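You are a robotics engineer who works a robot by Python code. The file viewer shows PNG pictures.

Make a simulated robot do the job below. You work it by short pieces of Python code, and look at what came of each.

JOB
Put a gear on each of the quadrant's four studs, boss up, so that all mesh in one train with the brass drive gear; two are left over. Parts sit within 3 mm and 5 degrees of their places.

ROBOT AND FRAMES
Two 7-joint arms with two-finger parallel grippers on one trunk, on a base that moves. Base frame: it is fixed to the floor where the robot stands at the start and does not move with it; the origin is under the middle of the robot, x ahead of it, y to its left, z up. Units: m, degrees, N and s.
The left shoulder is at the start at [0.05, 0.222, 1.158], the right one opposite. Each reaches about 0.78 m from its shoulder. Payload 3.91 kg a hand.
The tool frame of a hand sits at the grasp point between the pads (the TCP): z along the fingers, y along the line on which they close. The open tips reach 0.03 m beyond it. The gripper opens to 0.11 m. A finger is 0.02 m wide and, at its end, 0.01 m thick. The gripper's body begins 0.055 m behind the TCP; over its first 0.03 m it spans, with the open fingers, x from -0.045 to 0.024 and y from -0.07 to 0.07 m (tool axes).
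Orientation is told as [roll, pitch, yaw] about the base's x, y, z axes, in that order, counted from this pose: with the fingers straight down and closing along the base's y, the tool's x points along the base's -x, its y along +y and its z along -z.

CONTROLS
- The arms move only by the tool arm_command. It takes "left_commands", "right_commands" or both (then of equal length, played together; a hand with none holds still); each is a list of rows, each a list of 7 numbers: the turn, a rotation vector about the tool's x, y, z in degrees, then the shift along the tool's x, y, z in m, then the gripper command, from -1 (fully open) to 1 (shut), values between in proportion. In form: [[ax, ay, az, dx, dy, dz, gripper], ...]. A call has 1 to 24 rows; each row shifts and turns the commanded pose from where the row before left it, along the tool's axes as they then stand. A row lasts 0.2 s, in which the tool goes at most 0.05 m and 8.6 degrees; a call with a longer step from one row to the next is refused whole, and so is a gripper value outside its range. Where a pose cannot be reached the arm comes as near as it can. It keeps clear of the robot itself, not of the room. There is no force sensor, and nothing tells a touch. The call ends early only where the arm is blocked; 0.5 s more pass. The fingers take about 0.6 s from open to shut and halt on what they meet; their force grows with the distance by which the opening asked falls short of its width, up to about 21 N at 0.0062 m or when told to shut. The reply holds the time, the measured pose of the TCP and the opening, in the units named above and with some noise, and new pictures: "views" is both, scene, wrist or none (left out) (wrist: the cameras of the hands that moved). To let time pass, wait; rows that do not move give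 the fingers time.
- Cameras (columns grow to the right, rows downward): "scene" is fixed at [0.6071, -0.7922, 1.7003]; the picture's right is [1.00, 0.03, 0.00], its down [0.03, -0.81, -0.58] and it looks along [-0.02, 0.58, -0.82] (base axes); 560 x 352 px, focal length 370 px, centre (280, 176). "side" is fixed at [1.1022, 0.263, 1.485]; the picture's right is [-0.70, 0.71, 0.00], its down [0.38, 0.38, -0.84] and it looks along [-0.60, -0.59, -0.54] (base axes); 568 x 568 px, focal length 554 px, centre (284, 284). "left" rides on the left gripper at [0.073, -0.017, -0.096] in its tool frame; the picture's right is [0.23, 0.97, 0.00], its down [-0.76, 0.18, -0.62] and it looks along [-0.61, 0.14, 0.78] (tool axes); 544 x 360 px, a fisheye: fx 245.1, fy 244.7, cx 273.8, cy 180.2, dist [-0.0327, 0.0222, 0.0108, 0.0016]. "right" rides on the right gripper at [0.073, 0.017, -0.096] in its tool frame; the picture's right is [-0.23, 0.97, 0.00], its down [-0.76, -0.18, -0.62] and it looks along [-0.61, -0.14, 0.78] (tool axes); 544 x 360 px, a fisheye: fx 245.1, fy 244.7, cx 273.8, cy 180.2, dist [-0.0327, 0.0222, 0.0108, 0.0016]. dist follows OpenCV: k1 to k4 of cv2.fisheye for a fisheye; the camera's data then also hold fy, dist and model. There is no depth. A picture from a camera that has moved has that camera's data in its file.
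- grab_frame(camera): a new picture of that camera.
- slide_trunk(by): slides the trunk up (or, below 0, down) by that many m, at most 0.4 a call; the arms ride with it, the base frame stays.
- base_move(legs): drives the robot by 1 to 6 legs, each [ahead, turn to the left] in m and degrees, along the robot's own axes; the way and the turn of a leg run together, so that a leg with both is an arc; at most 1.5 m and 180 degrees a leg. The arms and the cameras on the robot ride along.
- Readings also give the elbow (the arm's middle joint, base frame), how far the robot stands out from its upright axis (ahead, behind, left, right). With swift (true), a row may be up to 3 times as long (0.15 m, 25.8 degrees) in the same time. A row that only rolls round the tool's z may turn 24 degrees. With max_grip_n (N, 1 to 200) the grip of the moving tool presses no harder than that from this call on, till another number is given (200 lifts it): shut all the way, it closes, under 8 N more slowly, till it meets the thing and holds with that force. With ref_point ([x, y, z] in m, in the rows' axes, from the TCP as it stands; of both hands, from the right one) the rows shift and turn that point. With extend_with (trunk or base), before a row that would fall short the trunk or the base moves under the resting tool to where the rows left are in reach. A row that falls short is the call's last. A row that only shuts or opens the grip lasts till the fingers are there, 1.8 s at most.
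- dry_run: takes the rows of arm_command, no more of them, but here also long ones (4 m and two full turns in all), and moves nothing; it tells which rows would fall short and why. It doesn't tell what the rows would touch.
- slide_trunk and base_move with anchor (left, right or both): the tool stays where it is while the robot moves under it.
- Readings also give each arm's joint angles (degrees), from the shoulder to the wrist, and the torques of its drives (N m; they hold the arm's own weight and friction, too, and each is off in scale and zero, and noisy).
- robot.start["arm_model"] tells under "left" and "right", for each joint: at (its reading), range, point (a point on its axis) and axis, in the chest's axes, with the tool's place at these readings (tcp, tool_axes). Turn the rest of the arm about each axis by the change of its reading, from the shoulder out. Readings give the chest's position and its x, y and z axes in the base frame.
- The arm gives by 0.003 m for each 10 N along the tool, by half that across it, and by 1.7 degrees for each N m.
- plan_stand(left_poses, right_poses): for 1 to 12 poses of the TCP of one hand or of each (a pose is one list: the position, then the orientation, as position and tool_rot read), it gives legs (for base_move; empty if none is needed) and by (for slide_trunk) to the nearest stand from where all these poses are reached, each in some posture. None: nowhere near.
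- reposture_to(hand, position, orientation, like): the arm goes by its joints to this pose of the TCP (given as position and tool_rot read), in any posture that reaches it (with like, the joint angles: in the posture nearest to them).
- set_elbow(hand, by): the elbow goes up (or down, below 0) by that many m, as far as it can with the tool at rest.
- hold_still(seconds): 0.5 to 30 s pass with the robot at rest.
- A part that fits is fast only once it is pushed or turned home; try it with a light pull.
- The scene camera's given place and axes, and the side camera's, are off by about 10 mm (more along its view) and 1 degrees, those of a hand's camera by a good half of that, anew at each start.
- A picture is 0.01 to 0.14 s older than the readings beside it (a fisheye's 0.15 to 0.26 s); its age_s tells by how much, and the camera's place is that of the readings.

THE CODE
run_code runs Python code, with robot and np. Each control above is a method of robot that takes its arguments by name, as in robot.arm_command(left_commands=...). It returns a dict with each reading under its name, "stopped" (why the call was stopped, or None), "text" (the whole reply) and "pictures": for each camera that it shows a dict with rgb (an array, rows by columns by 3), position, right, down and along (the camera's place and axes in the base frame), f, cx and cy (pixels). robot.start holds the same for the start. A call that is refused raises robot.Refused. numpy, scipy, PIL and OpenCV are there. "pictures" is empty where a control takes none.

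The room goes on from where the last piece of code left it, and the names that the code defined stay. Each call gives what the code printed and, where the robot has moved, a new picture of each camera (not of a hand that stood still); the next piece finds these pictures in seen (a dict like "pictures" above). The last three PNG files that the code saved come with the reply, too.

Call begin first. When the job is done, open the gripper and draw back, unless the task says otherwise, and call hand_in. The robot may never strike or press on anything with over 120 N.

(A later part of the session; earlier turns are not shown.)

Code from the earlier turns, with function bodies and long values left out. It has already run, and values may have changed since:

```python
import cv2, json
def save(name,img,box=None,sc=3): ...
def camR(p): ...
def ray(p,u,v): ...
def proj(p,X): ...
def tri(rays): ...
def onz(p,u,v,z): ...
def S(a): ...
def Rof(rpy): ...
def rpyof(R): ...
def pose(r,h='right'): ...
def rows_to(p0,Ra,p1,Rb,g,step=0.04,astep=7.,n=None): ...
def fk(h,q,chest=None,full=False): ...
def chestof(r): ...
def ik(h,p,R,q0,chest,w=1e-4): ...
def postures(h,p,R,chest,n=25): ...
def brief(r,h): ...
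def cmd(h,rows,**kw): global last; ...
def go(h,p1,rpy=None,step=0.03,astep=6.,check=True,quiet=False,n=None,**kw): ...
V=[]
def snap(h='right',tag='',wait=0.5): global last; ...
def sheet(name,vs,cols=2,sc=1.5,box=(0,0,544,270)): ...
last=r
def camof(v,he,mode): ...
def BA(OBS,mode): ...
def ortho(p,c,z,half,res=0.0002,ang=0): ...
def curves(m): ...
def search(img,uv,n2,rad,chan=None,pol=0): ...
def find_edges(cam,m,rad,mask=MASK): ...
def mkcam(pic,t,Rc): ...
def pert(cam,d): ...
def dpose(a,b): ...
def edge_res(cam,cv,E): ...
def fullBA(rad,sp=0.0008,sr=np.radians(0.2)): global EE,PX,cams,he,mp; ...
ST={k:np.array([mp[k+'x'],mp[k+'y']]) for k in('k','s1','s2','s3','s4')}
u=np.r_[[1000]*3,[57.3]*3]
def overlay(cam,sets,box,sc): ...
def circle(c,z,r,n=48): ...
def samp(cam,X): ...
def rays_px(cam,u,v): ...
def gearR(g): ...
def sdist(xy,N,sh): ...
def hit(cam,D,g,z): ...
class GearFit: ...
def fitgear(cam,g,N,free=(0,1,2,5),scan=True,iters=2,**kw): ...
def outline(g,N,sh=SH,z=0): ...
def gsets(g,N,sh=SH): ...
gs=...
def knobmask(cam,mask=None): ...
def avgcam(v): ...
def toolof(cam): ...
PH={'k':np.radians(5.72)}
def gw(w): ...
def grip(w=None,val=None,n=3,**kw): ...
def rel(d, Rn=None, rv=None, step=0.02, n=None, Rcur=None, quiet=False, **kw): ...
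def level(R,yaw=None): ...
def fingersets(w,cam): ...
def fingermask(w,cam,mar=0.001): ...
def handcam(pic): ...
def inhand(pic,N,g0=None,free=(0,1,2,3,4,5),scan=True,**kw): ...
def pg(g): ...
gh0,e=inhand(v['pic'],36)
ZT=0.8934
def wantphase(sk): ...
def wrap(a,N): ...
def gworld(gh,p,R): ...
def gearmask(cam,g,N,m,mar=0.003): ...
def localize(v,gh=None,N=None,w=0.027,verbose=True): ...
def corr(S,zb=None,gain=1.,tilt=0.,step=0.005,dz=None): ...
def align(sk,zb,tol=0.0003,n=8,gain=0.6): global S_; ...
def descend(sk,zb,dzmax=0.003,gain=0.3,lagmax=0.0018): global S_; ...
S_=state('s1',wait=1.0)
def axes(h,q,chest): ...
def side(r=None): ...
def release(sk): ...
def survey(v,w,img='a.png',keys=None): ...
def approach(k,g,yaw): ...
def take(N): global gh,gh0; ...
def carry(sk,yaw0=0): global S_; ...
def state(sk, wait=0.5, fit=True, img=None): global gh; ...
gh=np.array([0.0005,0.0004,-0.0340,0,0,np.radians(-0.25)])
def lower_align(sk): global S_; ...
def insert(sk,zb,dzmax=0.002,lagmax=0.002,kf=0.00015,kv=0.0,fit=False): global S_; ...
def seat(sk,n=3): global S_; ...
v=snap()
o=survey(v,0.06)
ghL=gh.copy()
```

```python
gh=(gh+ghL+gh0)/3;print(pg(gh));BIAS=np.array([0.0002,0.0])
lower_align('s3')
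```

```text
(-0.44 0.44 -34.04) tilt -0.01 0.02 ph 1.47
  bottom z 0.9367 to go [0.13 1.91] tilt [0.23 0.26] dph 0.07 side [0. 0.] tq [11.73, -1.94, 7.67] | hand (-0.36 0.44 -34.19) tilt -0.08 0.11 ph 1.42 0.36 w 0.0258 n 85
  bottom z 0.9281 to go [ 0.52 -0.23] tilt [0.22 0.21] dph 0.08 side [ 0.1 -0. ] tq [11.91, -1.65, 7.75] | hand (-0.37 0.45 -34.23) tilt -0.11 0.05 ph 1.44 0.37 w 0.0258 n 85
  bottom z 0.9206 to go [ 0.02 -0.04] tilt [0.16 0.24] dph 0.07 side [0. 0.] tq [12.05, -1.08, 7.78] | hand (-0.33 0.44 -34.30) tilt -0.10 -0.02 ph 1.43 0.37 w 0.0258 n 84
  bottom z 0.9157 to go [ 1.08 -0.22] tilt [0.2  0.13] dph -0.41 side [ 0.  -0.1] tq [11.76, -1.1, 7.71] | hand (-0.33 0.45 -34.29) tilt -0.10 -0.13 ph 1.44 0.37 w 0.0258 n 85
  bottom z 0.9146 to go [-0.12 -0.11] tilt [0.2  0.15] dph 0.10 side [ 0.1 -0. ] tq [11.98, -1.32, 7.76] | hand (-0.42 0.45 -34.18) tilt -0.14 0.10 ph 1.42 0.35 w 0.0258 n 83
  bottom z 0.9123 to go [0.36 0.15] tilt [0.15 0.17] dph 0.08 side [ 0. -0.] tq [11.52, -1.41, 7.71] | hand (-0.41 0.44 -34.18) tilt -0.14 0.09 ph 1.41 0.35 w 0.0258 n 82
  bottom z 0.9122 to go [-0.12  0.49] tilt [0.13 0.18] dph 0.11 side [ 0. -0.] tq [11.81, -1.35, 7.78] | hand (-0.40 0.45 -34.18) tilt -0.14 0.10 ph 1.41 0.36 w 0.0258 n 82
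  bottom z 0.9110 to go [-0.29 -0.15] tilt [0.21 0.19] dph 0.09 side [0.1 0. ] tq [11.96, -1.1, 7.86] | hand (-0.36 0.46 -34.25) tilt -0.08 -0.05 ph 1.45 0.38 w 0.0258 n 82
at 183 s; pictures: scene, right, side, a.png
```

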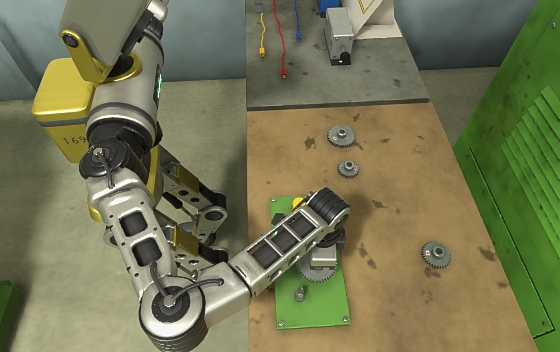

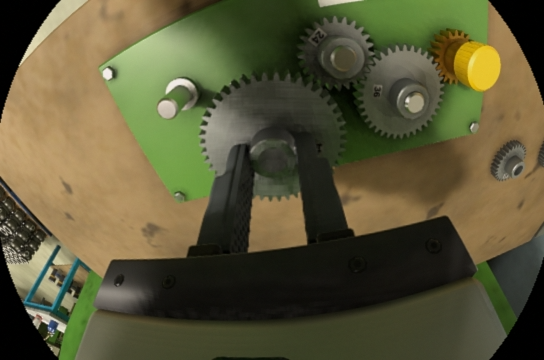

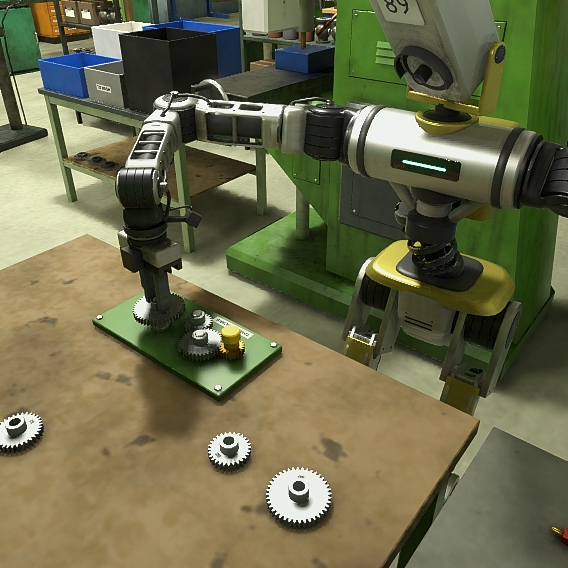

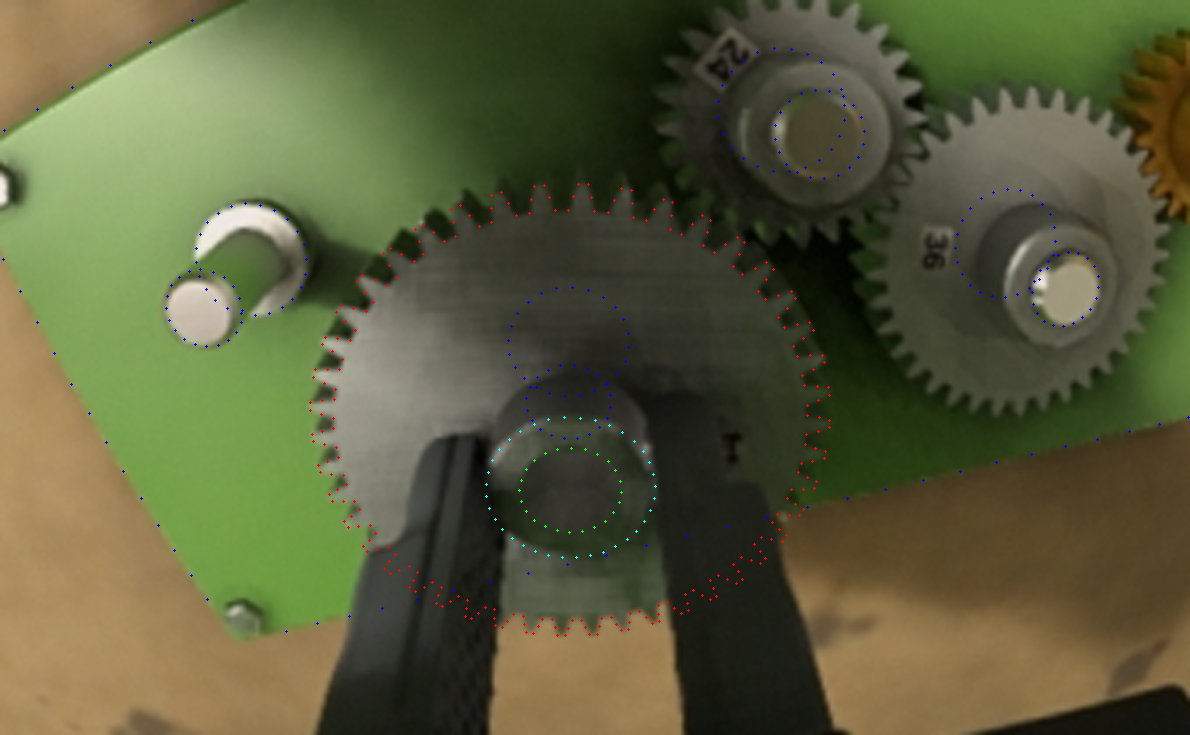

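```python
insert('s3',0.906,kv=0.3) and insert('s3',0.896,dzmax=0.003,lagmax=0.0025)
```

```text
bottom z 0.9083 to go [-0.21 -0.36] tilt [0.   0.13] dph 0.12 side [ 0.6 -1.6] tq [11.78, -2.06, 7.59] | hand (-0.42 0.46 -34.16) tilt -0.16 0.13 ph 1.42 0.34 w 0.0258 n 82
lag mm -0.69
  bottom z 0.9080 to go [-0.4   0.06] tilt [0.07 0.17] dph 0.10 side [-0.  -0.9] tq [11.3, -1.63, 7.35] | hand (-0.35 0.46 -34.26) tilt -0.10 -0.08 ph 1.45 0.38 w 0.0258 n 82
lag mm 1.01
  bottom z 0.9046 to go [-0.32  0.04] tilt [-0.05  0.24] dph 0.12 side [-0.7 -2.1] tq [12.18, -2.1, 8.12] | hand (-0.35 0.46 -34.25) tilt -0.05 -0.17 ph 1.47 0.37 w 0.0258 n 78
lag mm -0.45
  bottom z 0.9025 to go [-0.63  0.39] tilt [0.09 0.15] dph 0.12 side [-0.4 -0.1] tq [11.83, -0.82, 7.8] | hand (-0.44 0.46 -34.14) tilt -0.10 0.12 ph 1.44 0.34 w 0.0258 n 74
lag mm 0.88
  bottom z 0.8988 to go [-0.16  0.39] tilt [0.1  0.15] dph 0.14 side [0.1 0. ] tq [12.1, -1.23, 7.69] | hand (-0.46 0.44 -34.10) tilt -0.07 0.15 ph 1.43 0.33 w 0.0258 n 71
lag mm 0.22
  bottom z 0.8960 to go [-0.53  0.66] tilt [0.12 0.17] dph 0.15 side [-0.8  0.5] tq [12.21, -0.8, 7.9] | hand (-0.48 0.45 -34.03) tilt -0.02 0.16 ph 1.44 0.34 w 0.0258 n 69
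lag mm 0.18
at 192 s; pictures: scene, right, side, a.png
```

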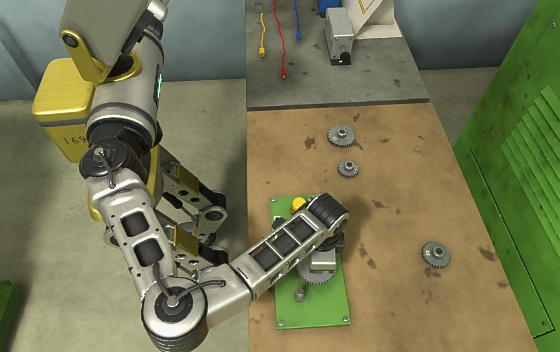

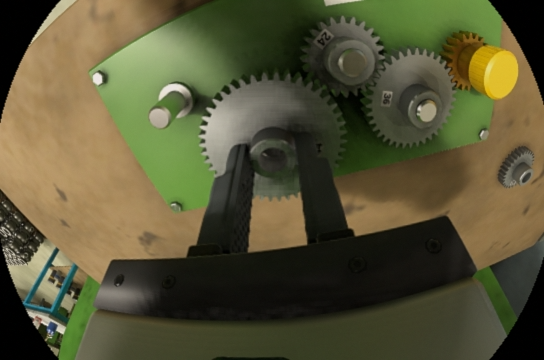

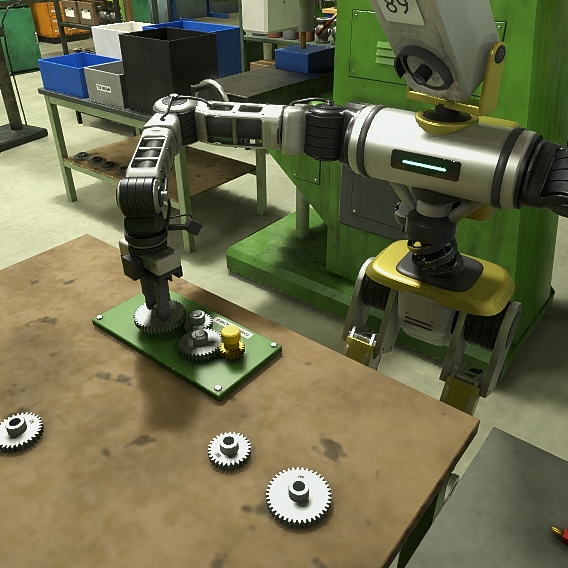

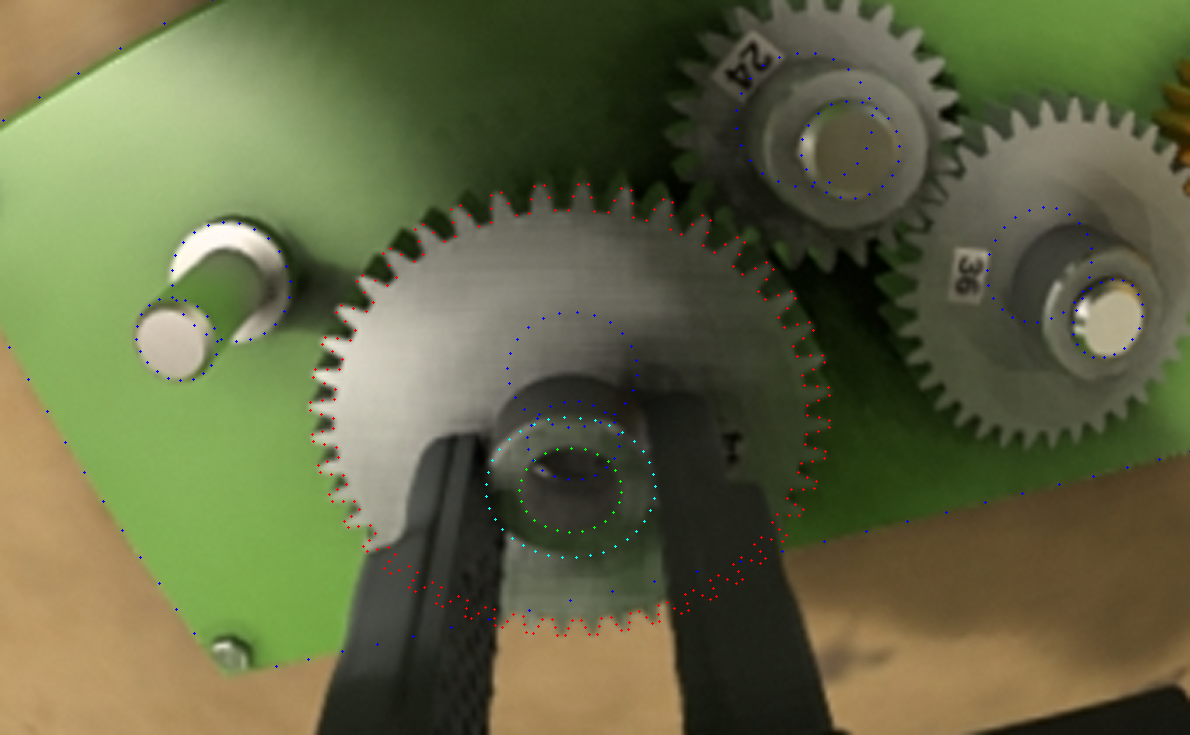

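```python
if insert('s3',0.8845,dzmax=0.0025,lagmax=0.0025): seat('s3',4)
```

```text
bottom z 0.8936 to go [-0.41  0.16] tilt [0.01 0.18] dph 0.14 side [-0.8 -1.1] tq [12.15, -1.08, 8.04] | hand (-0.47 0.46 -34.05) tilt -0.06 0.10 ph 1.44 0.32 w 0.0258 n 67
lag mm 0.12
  bottom z 0.8916 to go [-0.49  0.36] tilt [0.1  0.15] dph 0.14 side [-0.5  0.1] tq [11.92, -0.85, 7.7] | hand (-0.49 0.45 -34.02) tilt -0.05 0.05 ph 1.44 0.33 w 0.0258 n 67
lag mm 0.66
  bottom z 0.8892 to go [-0.46 -0.04] tilt [-0.15 -0.05] dph -0.32 side [-1.  -2.2] tq [11.87, -1.5, 8.07] | hand (-0.48 0.44 -34.02) tilt -0.01 0.02 ph 1.44 0.36 w 0.0258 n 66
lag mm 0.75
  bottom z 0.8873 to go [-0.6   0.26] tilt [-0.   -0.12] dph -0.32 side [-0.4 -0.1] tq [11.81, -0.71, 7.71] | hand (-0.50 0.46 -34.01) tilt -0.02 0.09 ph 1.45 0.38 w 0.0258 n 66
lag mm 1.31
  bottom z 0.8845 to go [-0.41  0.52] tilt [ 0.02 -0.08] dph -0.30 side [0.1 0.9] tq [11.91, -0.48, 7.49] | hand (-0.50 0.43 -33.85) tilt 0.18 0.09 ph 1.45 0.43 w 0.0258 n 66
lag mm 1.08
  bottom z 0.8838 to go [-0.18  0.62] tilt [ 0.16 -0.3 ] dph -0.37 side [1.7 2.3] tq [10.9, 0.44, 6.81] | hand (-0.34 0.37 -34.33) tilt -0.08 -0.14 ph 1.41 0.48 w 0.0258 n 66
  bottom z 0.8820 to go [-0.22  0.53] tilt [ 0.14 -0.3 ] dph -0.37 side [1.7 2.6] tq [10.66, 0.49, 6.57] | hand (-0.33 0.40 -34.32) tilt -0.16 -0.17 ph 1.41 0.46 w 0.0258 n 68
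  bottom z 0.8807 to go [-0.18  0.58] tilt [-0.01 -0.19] dph -0.33 side [0.  0.4] tq [11.13, 0.06, 6.86] | hand (-0.44 0.41 -33.94) tilt 0.05 -0.06 ph 1.44 0.47 w 0.0258 n 66
  bottom z 0.8806 to go [-0.22  0.51] tilt [-0.14 -0.28] dph -0.23 side [-0.1 -2. ] tq [9.9, -1.36, 6.17] | hand (-0.44 0.43 -33.97) tilt -0.08 -0.09 ph 1.42 0.47 w 0.0258 n 67
at 203 s; pictures: scene, right, side, a.png
```

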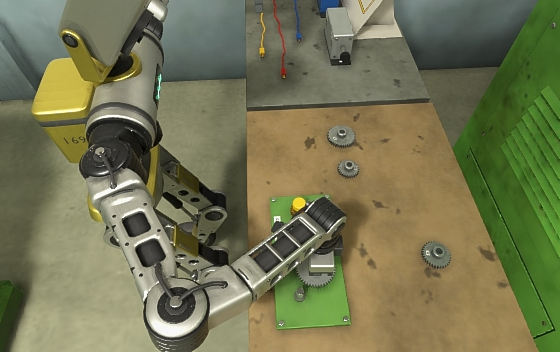

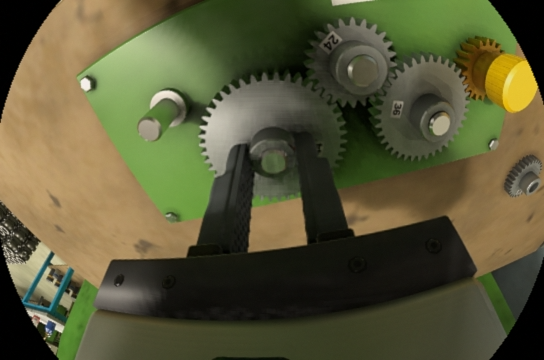

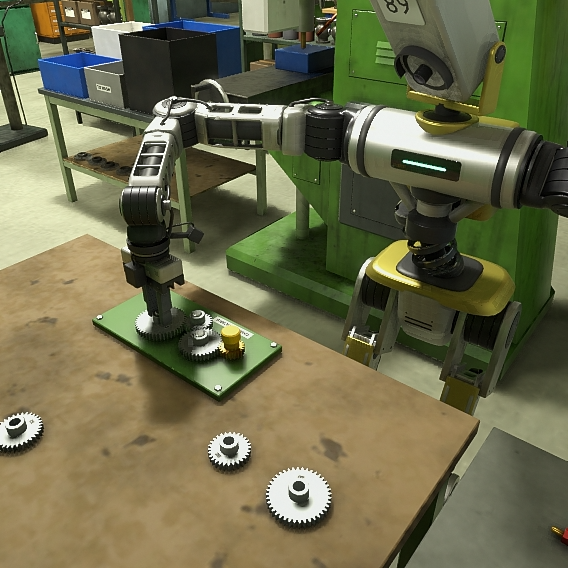

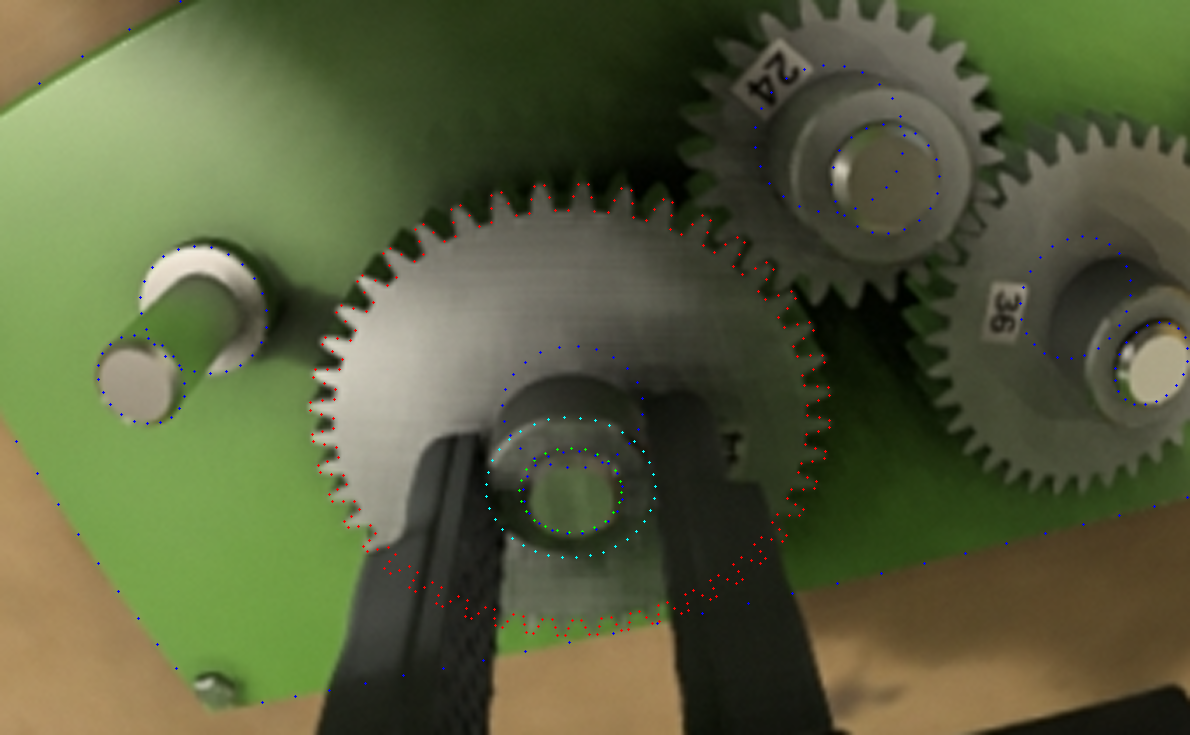

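```python
release('s3');go('right',[0.665,-0.45,0.98],[0,0,0],quiet=True);v=snap();o=survey(v,0.06);PH['s3']=o['s3'][5]
gD=approach('D',gs[4],10.2);brief(last,'right')
```

```text
right [0.6689, -0.4689, 0.9242] [0.0, 0.0, 1.8] w 0.0369 q [92.8, 68.7, -102.5, 105.3, -91.7, 80.2, -136.3] chest z 1.1608  
right [0.6697, -0.4685, 0.9742] [0.0, 0.0, 1.8] w 0.0599 q [100.1, 69.1, -101.8, 105.8, -87.2, 86.7, -136.7] chest z 1.1609  
  loc n 99 med 0.12 vs readings [ 0.53 -0.45  0.59 -0.01 -0.07 -0.05]
k off mm [ 0.    0.   -0.11] phase 6.03 res 0.39 
s1 off mm [ 0.31  0.49 -1.3 ] phase 9.84 res 0.25 mesh err 0.01
s2 off mm [ 0.03 -0.01 -0.18] phase 11.51 res 0.39 mesh err -0.28
s3 off mm [ 0.51 -0.38 -1.31] phase 3.32 res 0.31 mesh err 0.34
right [0.766, -0.173, 0.9817] [0.1, 0.1, 10.1] w 0.0497 q [94.9, 10.6, -97.5, 57.4, -82.3, 87.0, -134.9] chest z 1.1616  
gear (766.41 -169.52 872.45) tilt 0.00 0.00 ph -4.58 0.36 tool rpy [ 0.11  0.02 10.12] in tool [ 0.74  2.34 52.03]
gear (766.07 -169.62 872.40) tilt 0.00 0.00 ph -4.50 0.37 tool rpy [ 0.08  0.02 10.14] in tool [ 1.07  1.35 45.78]
gear (765.96 -170.67 872.55) tilt 0.00 0.00 ph -4.51 0.34 tool rpy [ 0.07  0.04 10.13] in tool [-0.02  1.57 34.31]
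gear (766.58 -169.66 871.48) tilt 0.00 0.00 ph -4.50 0.38 tool rpy [ 0.16  0.01 10.16] in tool [-0.59 -0.04 33.23]
right [0.7668, -0.1697, 0.9059] [0.1, 0.1, 10.1] w 0.0497 q [87.4, 8.9, -100.1, 54.8, -86.0, 79.9, -135.5] chest z 1.1616
at 216 s; pictures: scene, right, side, a.png, b.png
```

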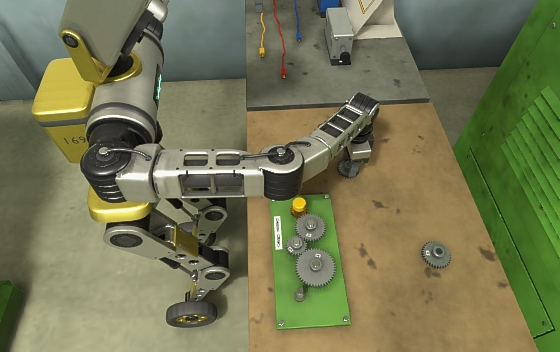

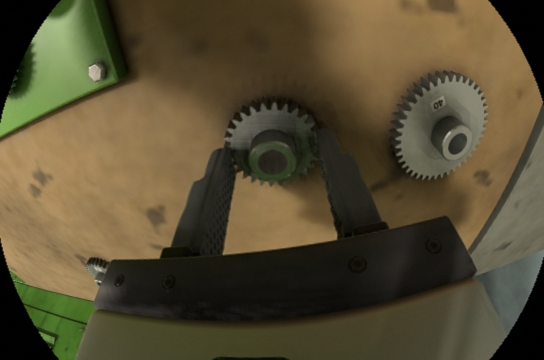

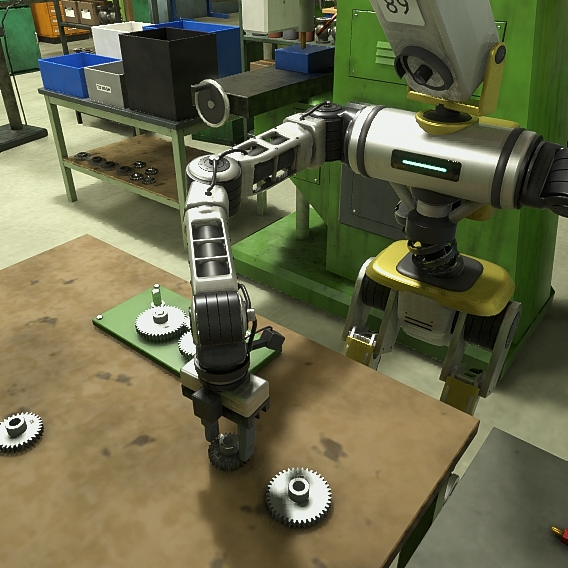

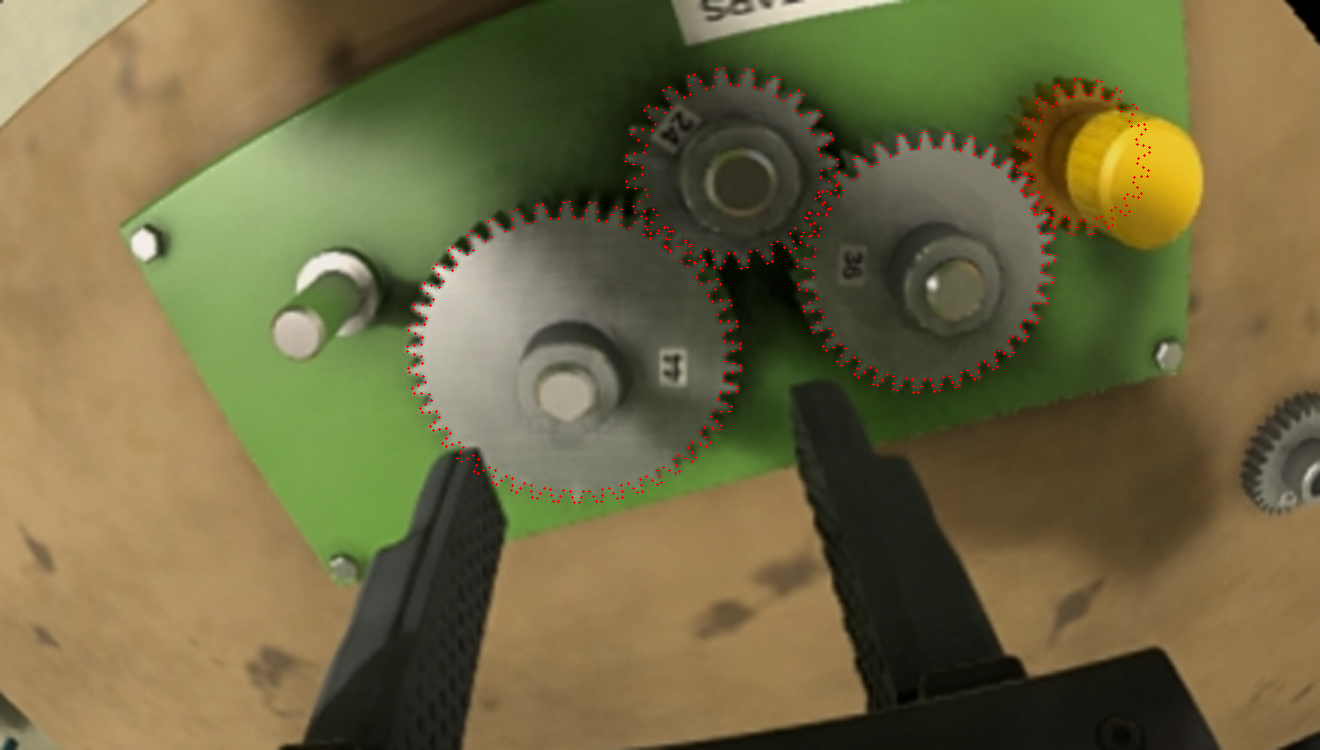

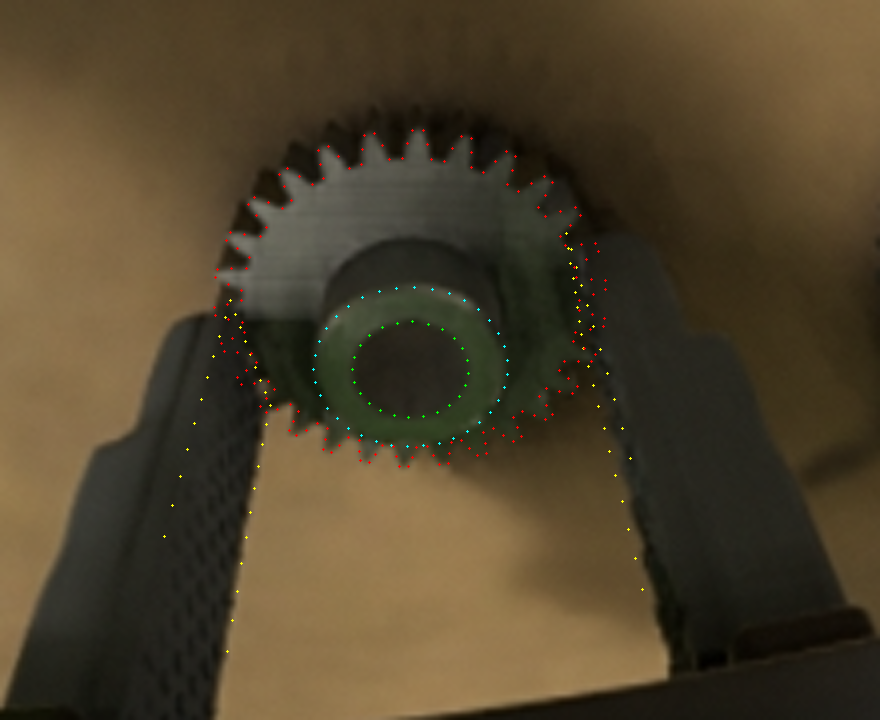

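```python
take(28);ghL=gh.copy();carry('s4',-5)
for v in V[-3:]:
    c=handcam(v['pic']);g,e=fitgear(c,np.r_[ghL[:3],0,0,ghL[5]],28,free=(0,1,2,5),mask=fingermask(0.027,c),scan=False);print(pg(g),'%.2f'%e)
```

```text
right [0.7668, -0.1695, 0.906] [-0.4, 0.1, 10.1] w 0.0339 q [87.4, 8.5, -100.2, 54.4, -86.1, 80.2, -135.4] chest z 1.1616  
right [0.7669, -0.1698, 0.9061] [-0.3, 0.1, 10.0] w 0.026 q [87.4, 8.6, -100.2, 54.4, -86.0, 80.2, -135.5] chest z 1.1616  
on table (0.59 0.45 -33.38) tilt 0.00 0.00 ph -1.85 0.32 0.026
right [0.7645, -0.1684, 0.9879] [-0.5, 0.1, 10.0] w 0.026 q [95.1, 9.5, -96.8, 56.5, -82.7, 88.2, -134.6] chest z 1.1616  
lifted (0.69 0.45 -33.35) tilt 0.27 0.32 ph -1.92 0.35 0.026
yaw -8.418134719945218
right [0.635, -0.5335, 0.9799] [0.3, -0.1, -8.3] w 0.026 q [102.2, 82.4, -100.5, 110.4, -87.8, 90.8, -135.0] chest z 1.157  
  bottom z 0.9350 to go [-2.2   1.24] tilt [ 0.42 -0.22] dph -0.06 side [-0.  -0.1] tq [8.21, -2.67, 6.69] | hand (0.67 0.43 -33.28) tilt 0.18 0.03 ph -1.96 0.38 w 0.026 n 46
(0.55 0.48 -33.27) tilt 0.00 0.00 ph -1.87 0.32
(0.71 0.44 -33.31) tilt 0.00 0.00 ph -1.95 0.35
(0.68 0.41 -33.29) tilt 0.00 0.00 ph -2.02 0.38
at 225 s; pictures: scene, right, side, a.png
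```

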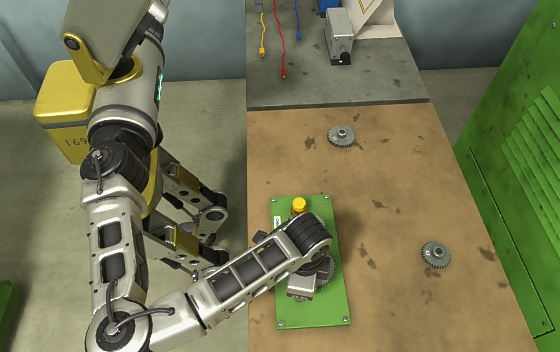

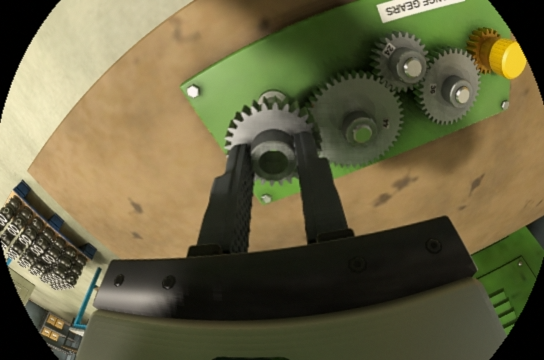

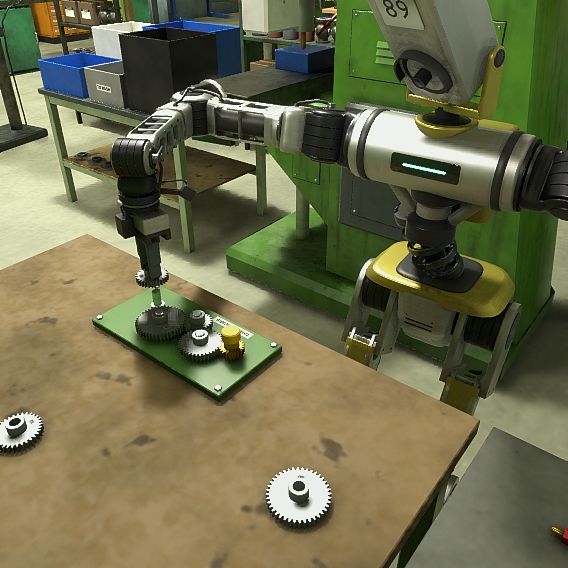

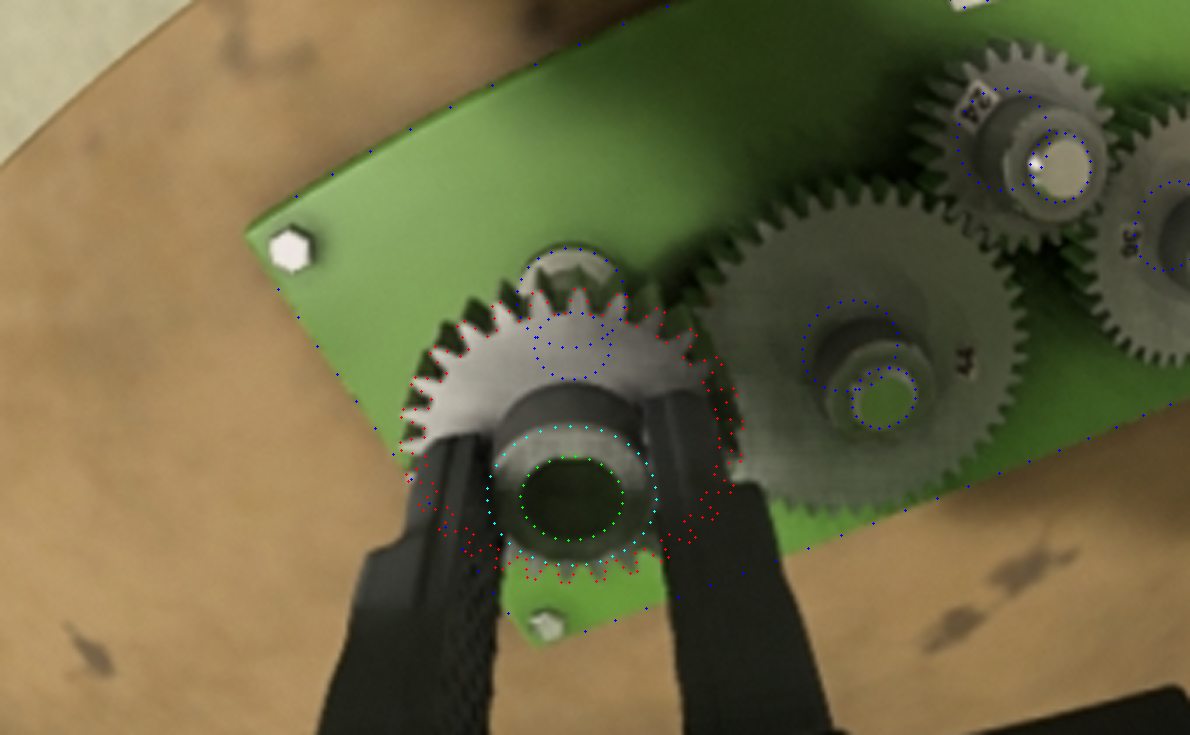

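```python
gh=np.array([0.00069,0.00044,-0.0333,0,0,np.radians(-1.96)]);BIAS=np.array([0.0002,0.0])
g3=o['s3'].copy();g2=o['s2'].copy()
def cross(S):
    cam=S['cam'];m=gearmask(cam,S['g'],28,fingermask(0.027,cam),0.001)
    cv2.fillConvexPoly(m,cv2.convexHull(proj(cam,circle(ST['s2'],ZT,0.0265)).round().astype(np.int32)),0)
    g,e=fitgear(cam,g3,44,free=(0,1,5),mask=m,bore=False,scan=False);g_,e=fitgear(cam,g3,44,free=(0,1,2,5),mask=m,bore=False,scan=False)
    print('   gear3 vs survey mm',((g-g3)[:2]*1000).round(2),'ph %.2f'%np.degrees(g[5]-g3[5]),'| z free',((g_-g3)[:3]*1000).round(2),'%.2f'%e,'| vs readings',(dpose(cam,avgcam(S['v']))*u).round(2))
cross(S_)
lower_align('s4');cross(S_)
```

```text
gear3 vs survey mm [-0.05  0.51] ph 0.08 | z free [-0.24  0.43  0.34] 0.29 | vs readings [-0.28  0.32 -0.05  0.09 -0.1  -0.02]
  bottom z 0.9350 to go [-2.32  0.92] tilt [ 0.22 -0.23] dph -0.07 side [-0. -0.] tq [8.34, -2.5, 6.72] | hand (0.67 0.43 -33.26) tilt 0.18 -0.03 ph -1.95 0.38 w 0.026 n 46
  bottom z 0.9289 to go [-1.53  0.05] tilt [ 0.23 -0.22] dph -0.08 side [0. 0.] tq [8.16, -2.56, 6.62] | hand (0.65 0.44 -33.18) tilt 0.27 -0.12 ph -1.95 0.39 w 0.026 n 46
  bottom z 0.9192 to go [0.27 0.13] tilt [ 0.17 -0.25] dph -0.08 side [ 0. -0.] tq [8.38, -2.4, 6.7] | hand (0.76 0.40 -33.41) tilt 0.19 -0.06 ph -1.94 0.38 w 0.026 n 44
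  bottom z 0.9155 to go [0.01 0.03] tilt [ 0.15 -0.28] dph -0.06 side [-0.   0.1] tq [8.16, -1.59, 6.66] | hand (0.74 0.41 -33.40) tilt 0.14 -0.05 ph -1.94 0.38 w 0.026 n 44
  bottom z 0.9141 to go [-0.19  0.24] tilt [ 0.18 -0.32] dph -0.07 side [-0.  0.] tq [8.18, -2.08, 6.62] | hand (0.76 0.39 -33.46) tilt 0.12 -0.05 ph -1.94 0.38 w 0.026 n 43
  bottom z 0.9123 to go [-0.44 -0.57] tilt [ 0.19 -0.26] dph -0.08 side [-0.1 -0.1] tq [8.34, -1.46, 6.66] | hand (0.79 0.38 -33.50) tilt 0.21 -0.11 ph -1.94 0.39 w 0.026 n 43
  bottom z 0.9124 to go [-0.41 -0.56] tilt [ 0.18 -0.28] dph -0.07 side [-0.  0.] tq [8.24, -1.55, 6.66] | hand (0.76 0.39 -33.46) tilt 0.20 -0.03 ph -1.95 0.39 w 0.026 n 43
  bottom z 0.9124 to go [-0.43 -0.56] tilt [ 0.17 -0.28] dph -0.08 side [ 0. -0.] tq [8.18, -1.72, 6.74] | hand (0.77 0.39 -33.46) tilt 0.18 -0.07 ph -1.95 0.39 w 0.026 n 43
  bottom z 0.9125 to go [0.53 0.68] tilt [ 0.18 -0.3 ] dph -0.06 side [-0.1 -0. ] tq [8.24, -2.08, 6.67] | hand (0.75 0.39 -33.43) tilt 0.18 -0.08 ph -1.94 0.40 w 0.026 n 41
  bottom z 0.9125 to go [0.51 0.62] tilt [ 0.19 -0.3 ] dph -0.07 side [-0.  0.] tq [8.11, -1.88, 6.67] | hand (0.75 0.39 -33.45) tilt 0.18 -0.05 ph -1.95 0.40 w 0.026 n 41
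  bottom z 0.9117 to go [-0.95  0.23] tilt [ 0.25 -0.25] dph 0.34 side [-0.  0.] tq [8.26, -1.18, 6.6] | hand (0.67 0.44 -33.24) tilt 0.21 -0.22 ph -1.91 0.39 w 0.026 n 39
  bottom z 0.9117 to go [-0.97  0.26] tilt [ 0.23 -0.25] dph 0.34 side [-0.   0.1] tq [8.18, -1.72, 6.66] | hand (0.67 0.44 -33.29) tilt 0.24 -0.14 ph -1.89 0.38 w 0.026 n 39
  bottom z 0.9129 to go [0.23 0.35] tilt [ 0.18 -0.29] dph -0.05 side [-0.   0.1] tq [8.07, -1.92, 6.6] | hand (0.66 0.44 -33.24) tilt 0.21 -0.18 ph -1.91 0.39 w 0.026 n 41
   gear3 vs survey mm [0.01 0.55] ph 0.07 | z free [-0.46  0.35  0.79] 0.32 | vs readings [ 0.12  0.28 -0.46  0.05 -0.21 -0.04]
at 237 s; pictures: scene, right, side, a.png
```

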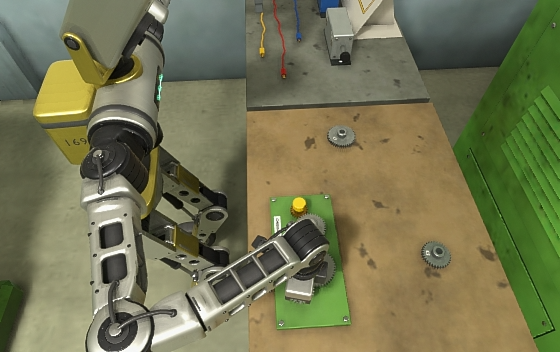

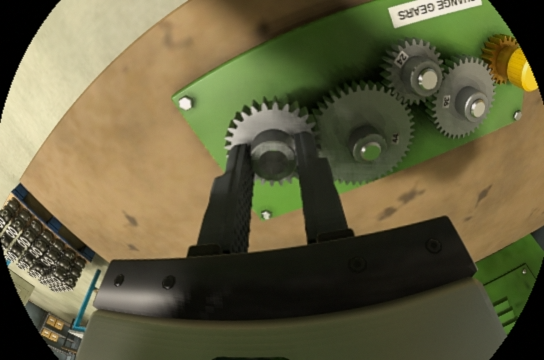

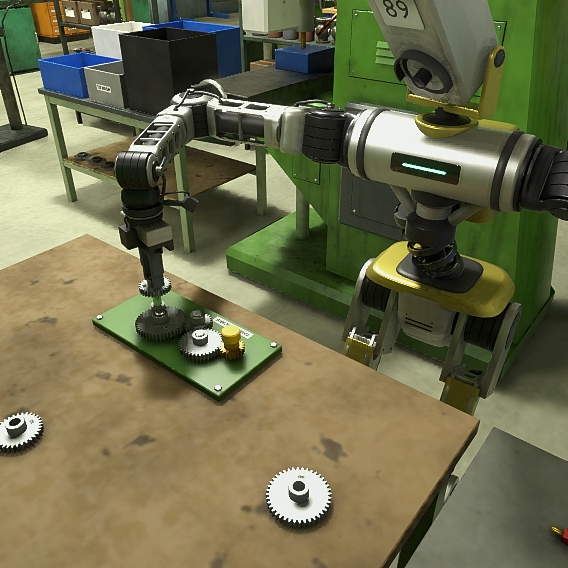

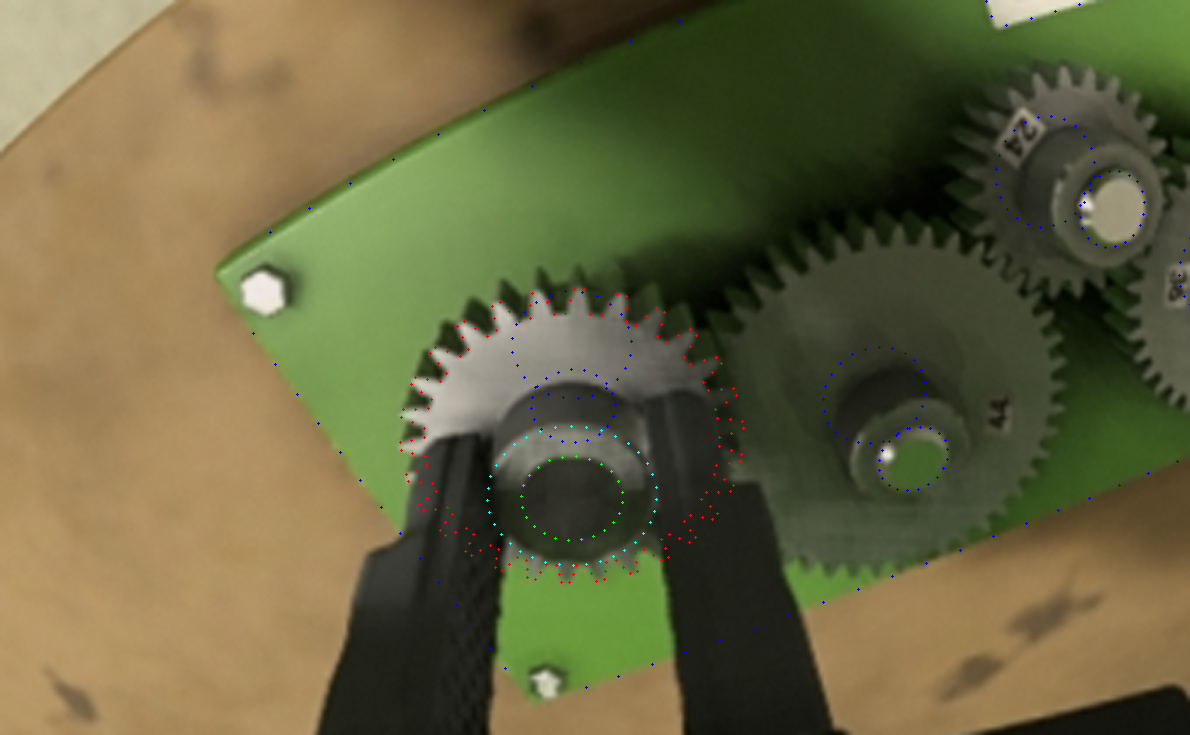

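```python
insert('s4',0.906,kv=0.2) and insert('s4',0.896,dzmax=0.003,lagmax=0.0025)
```

```text
bottom z 0.9100 to go [0.99 0.62] tilt [ 0.16 -0.28] dph -0.06 side [ 0.  -0.1] tq [8.39, -1.4, 6.73] | hand (0.76 0.39 -33.43) tilt 0.20 -0.08 ph -1.94 0.40 w 0.026 n 41
lag mm -0.86
  bottom z 0.9088 to go [0.73 0.73] tilt [ 0.21 -0.26] dph -0.08 side [ 0.  -0.1] tq [8.18, -1.92, 6.75] | hand (0.77 0.39 -33.46) tilt 0.20 -0.14 ph -1.94 0.40 w 0.026 n 40
lag mm -0.03
  bottom z 0.9063 to go [0.02 0.38] tilt [ 0.22 -0.43] dph -0.13 side [ 2.6 -0.3] tq [7.1, -0.89, 5.82] | hand (0.85 0.36 -33.57) tilt 0.13 -0.48 ph -1.92 0.39 w 0.026 n 39
lag mm -0.61
  bottom z 0.9023 to go [0.03 0.41] tilt [ 0.24 -0.15] dph -0.13 side [0.1 0.1] tq [8.08, -1.62, 6.68] | hand (0.72 0.40 -33.32) tilt 0.20 -0.39 ph -1.93 0.39 w 0.026 n 39
lag mm -0.95
  bottom z 0.8991 to go [-0.17  0.1 ] tilt [ 0.19 -0.5 ] dph -0.09 side [ 1.6 -3. ] tq [7.53, -1.91, 6.24] | hand (0.75 0.38 -33.41) tilt 0.20 -0.31 ph -1.95 0.38 w 0.026 n 39
lag mm -1.14
  bottom z 0.8972 to go [-0.1   0.45] tilt [ 0.63 -0.41] dph -0.22 side [2.3 1.3] tq [7.31, -0.42, 5.94] | hand (0.74 0.39 -33.38) tilt 0.24 -0.28 ph -1.94 0.38 w 0.026 n 39
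lag mm -0.04
  bottom z 0.8945 to go [-0.25  0.7 ] tilt [ 0.46 -0.23] dph -0.10 side [0.2 0.5] tq [8.31, -0.91, 6.65] | hand (0.82 0.35 -33.56) tilt 0.20 -0.26 ph -1.96 0.38 w 0.026 n 37
lag mm -1.56
at 247 s; pictures: scene, right, side, a.png
```

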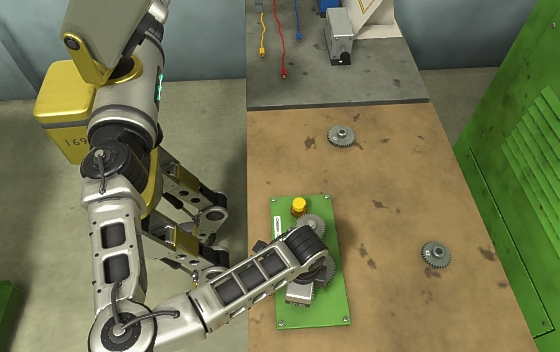

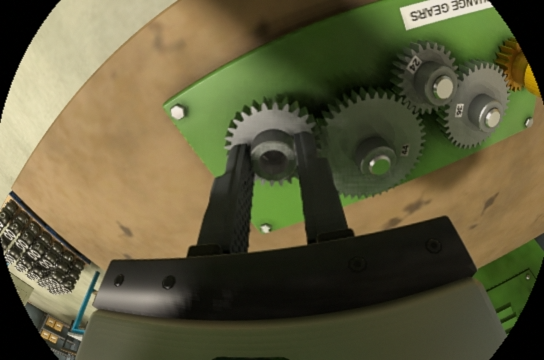

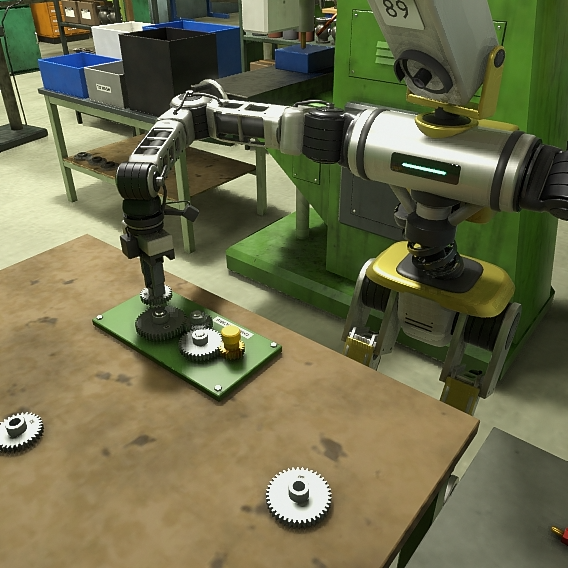

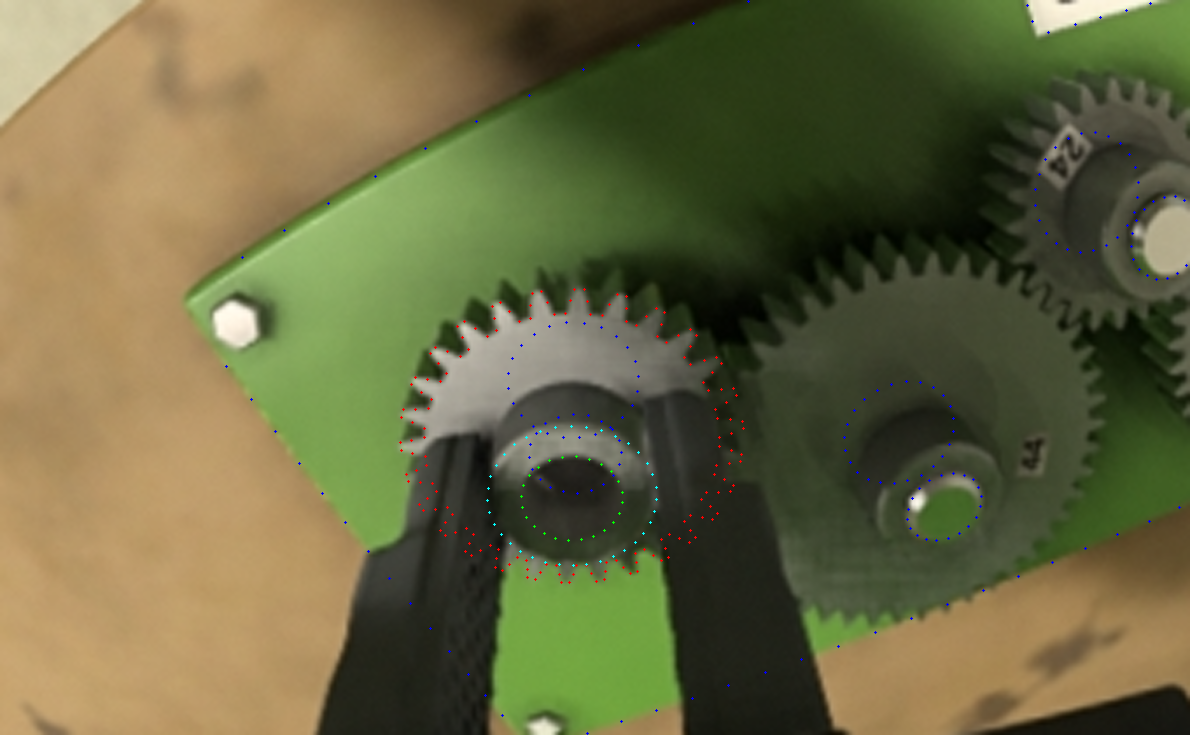

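```python
if insert('s4',0.8855,dzmax=0.0025,lagmax=0.003): seat('s4',5)
```

```text
bottom z 0.8935 to go [-0.11  0.52] tilt [ 0.43 -0.26] dph -0.10 side [0.3 0.4] tq [8.41, -0.95, 6.57] | hand (0.71 0.41 -33.28) tilt 0.20 -0.47 ph -1.92 0.38 w 0.026 n 38
lag mm 1.52
  bottom z 0.8908 to go [-0.45  0.66] tilt [ 0.45 -0.21] dph -0.08 side [-0.5  0.4] tq [8.22, -1.34, 6.72] | hand (0.81 0.35 -33.53) tilt 0.08 -0.42 ph -1.95 0.39 w 0.026 n 37
lag mm 1.32
  bottom z 0.8875 to go [-0.44  0.7 ] tilt [ 0.47 -0.16] dph -0.09 side [-0.3  0.3] tq [8.27, -0.83, 6.65] | hand (0.91 0.33 -33.81) tilt -0.18 -0.45 ph -1.98 0.43 w 0.026 n 34
lag mm 0.56
  bottom z 0.8853 to go [-0.34  0.72] tilt [ 0.47 -0.14] dph -0.05 side [-0.4  0.5] tq [8.39, -1.16, 6.68] | hand (0.91 0.34 -33.70) tilt -0.21 -0.99 ph -1.93 0.48 w 0.026 n 33
lag mm 0.33
  bottom z 0.8845 to go [-0.47  0.64] tilt [ 0.44 -0.17] dph -0.08 side [-0.2  0.4] tq [8.19, -1.11, 6.58] | hand (0.92 0.34 -33.60) tilt -0.38 -1.43 ph -1.94 0.54 w 0.026 n 34
  bottom z 0.8813 to go [-0.6   0.49] tilt [ 0.45 -0.13] dph -0.08 side [-0.2  0.1] tq [8.41, -1.04, 6.68] | hand (1.15 0.29 -34.30) tilt -0.75 -0.61 ph -2.03 0.44 w 0.026 n 32
  bottom z 0.8805 to go [-0.56  0.24] tilt [ 0.3  -0.09] dph -0.10 side [-0.5 -1.9] tq [8.3, -2.0, 6.78] | hand (0.65 0.45 -33.03) tilt -0.52 -1.15 ph -1.99 0.46 w 0.026 n 32
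at 256 s; pictures: scene, right, side, a.png
```

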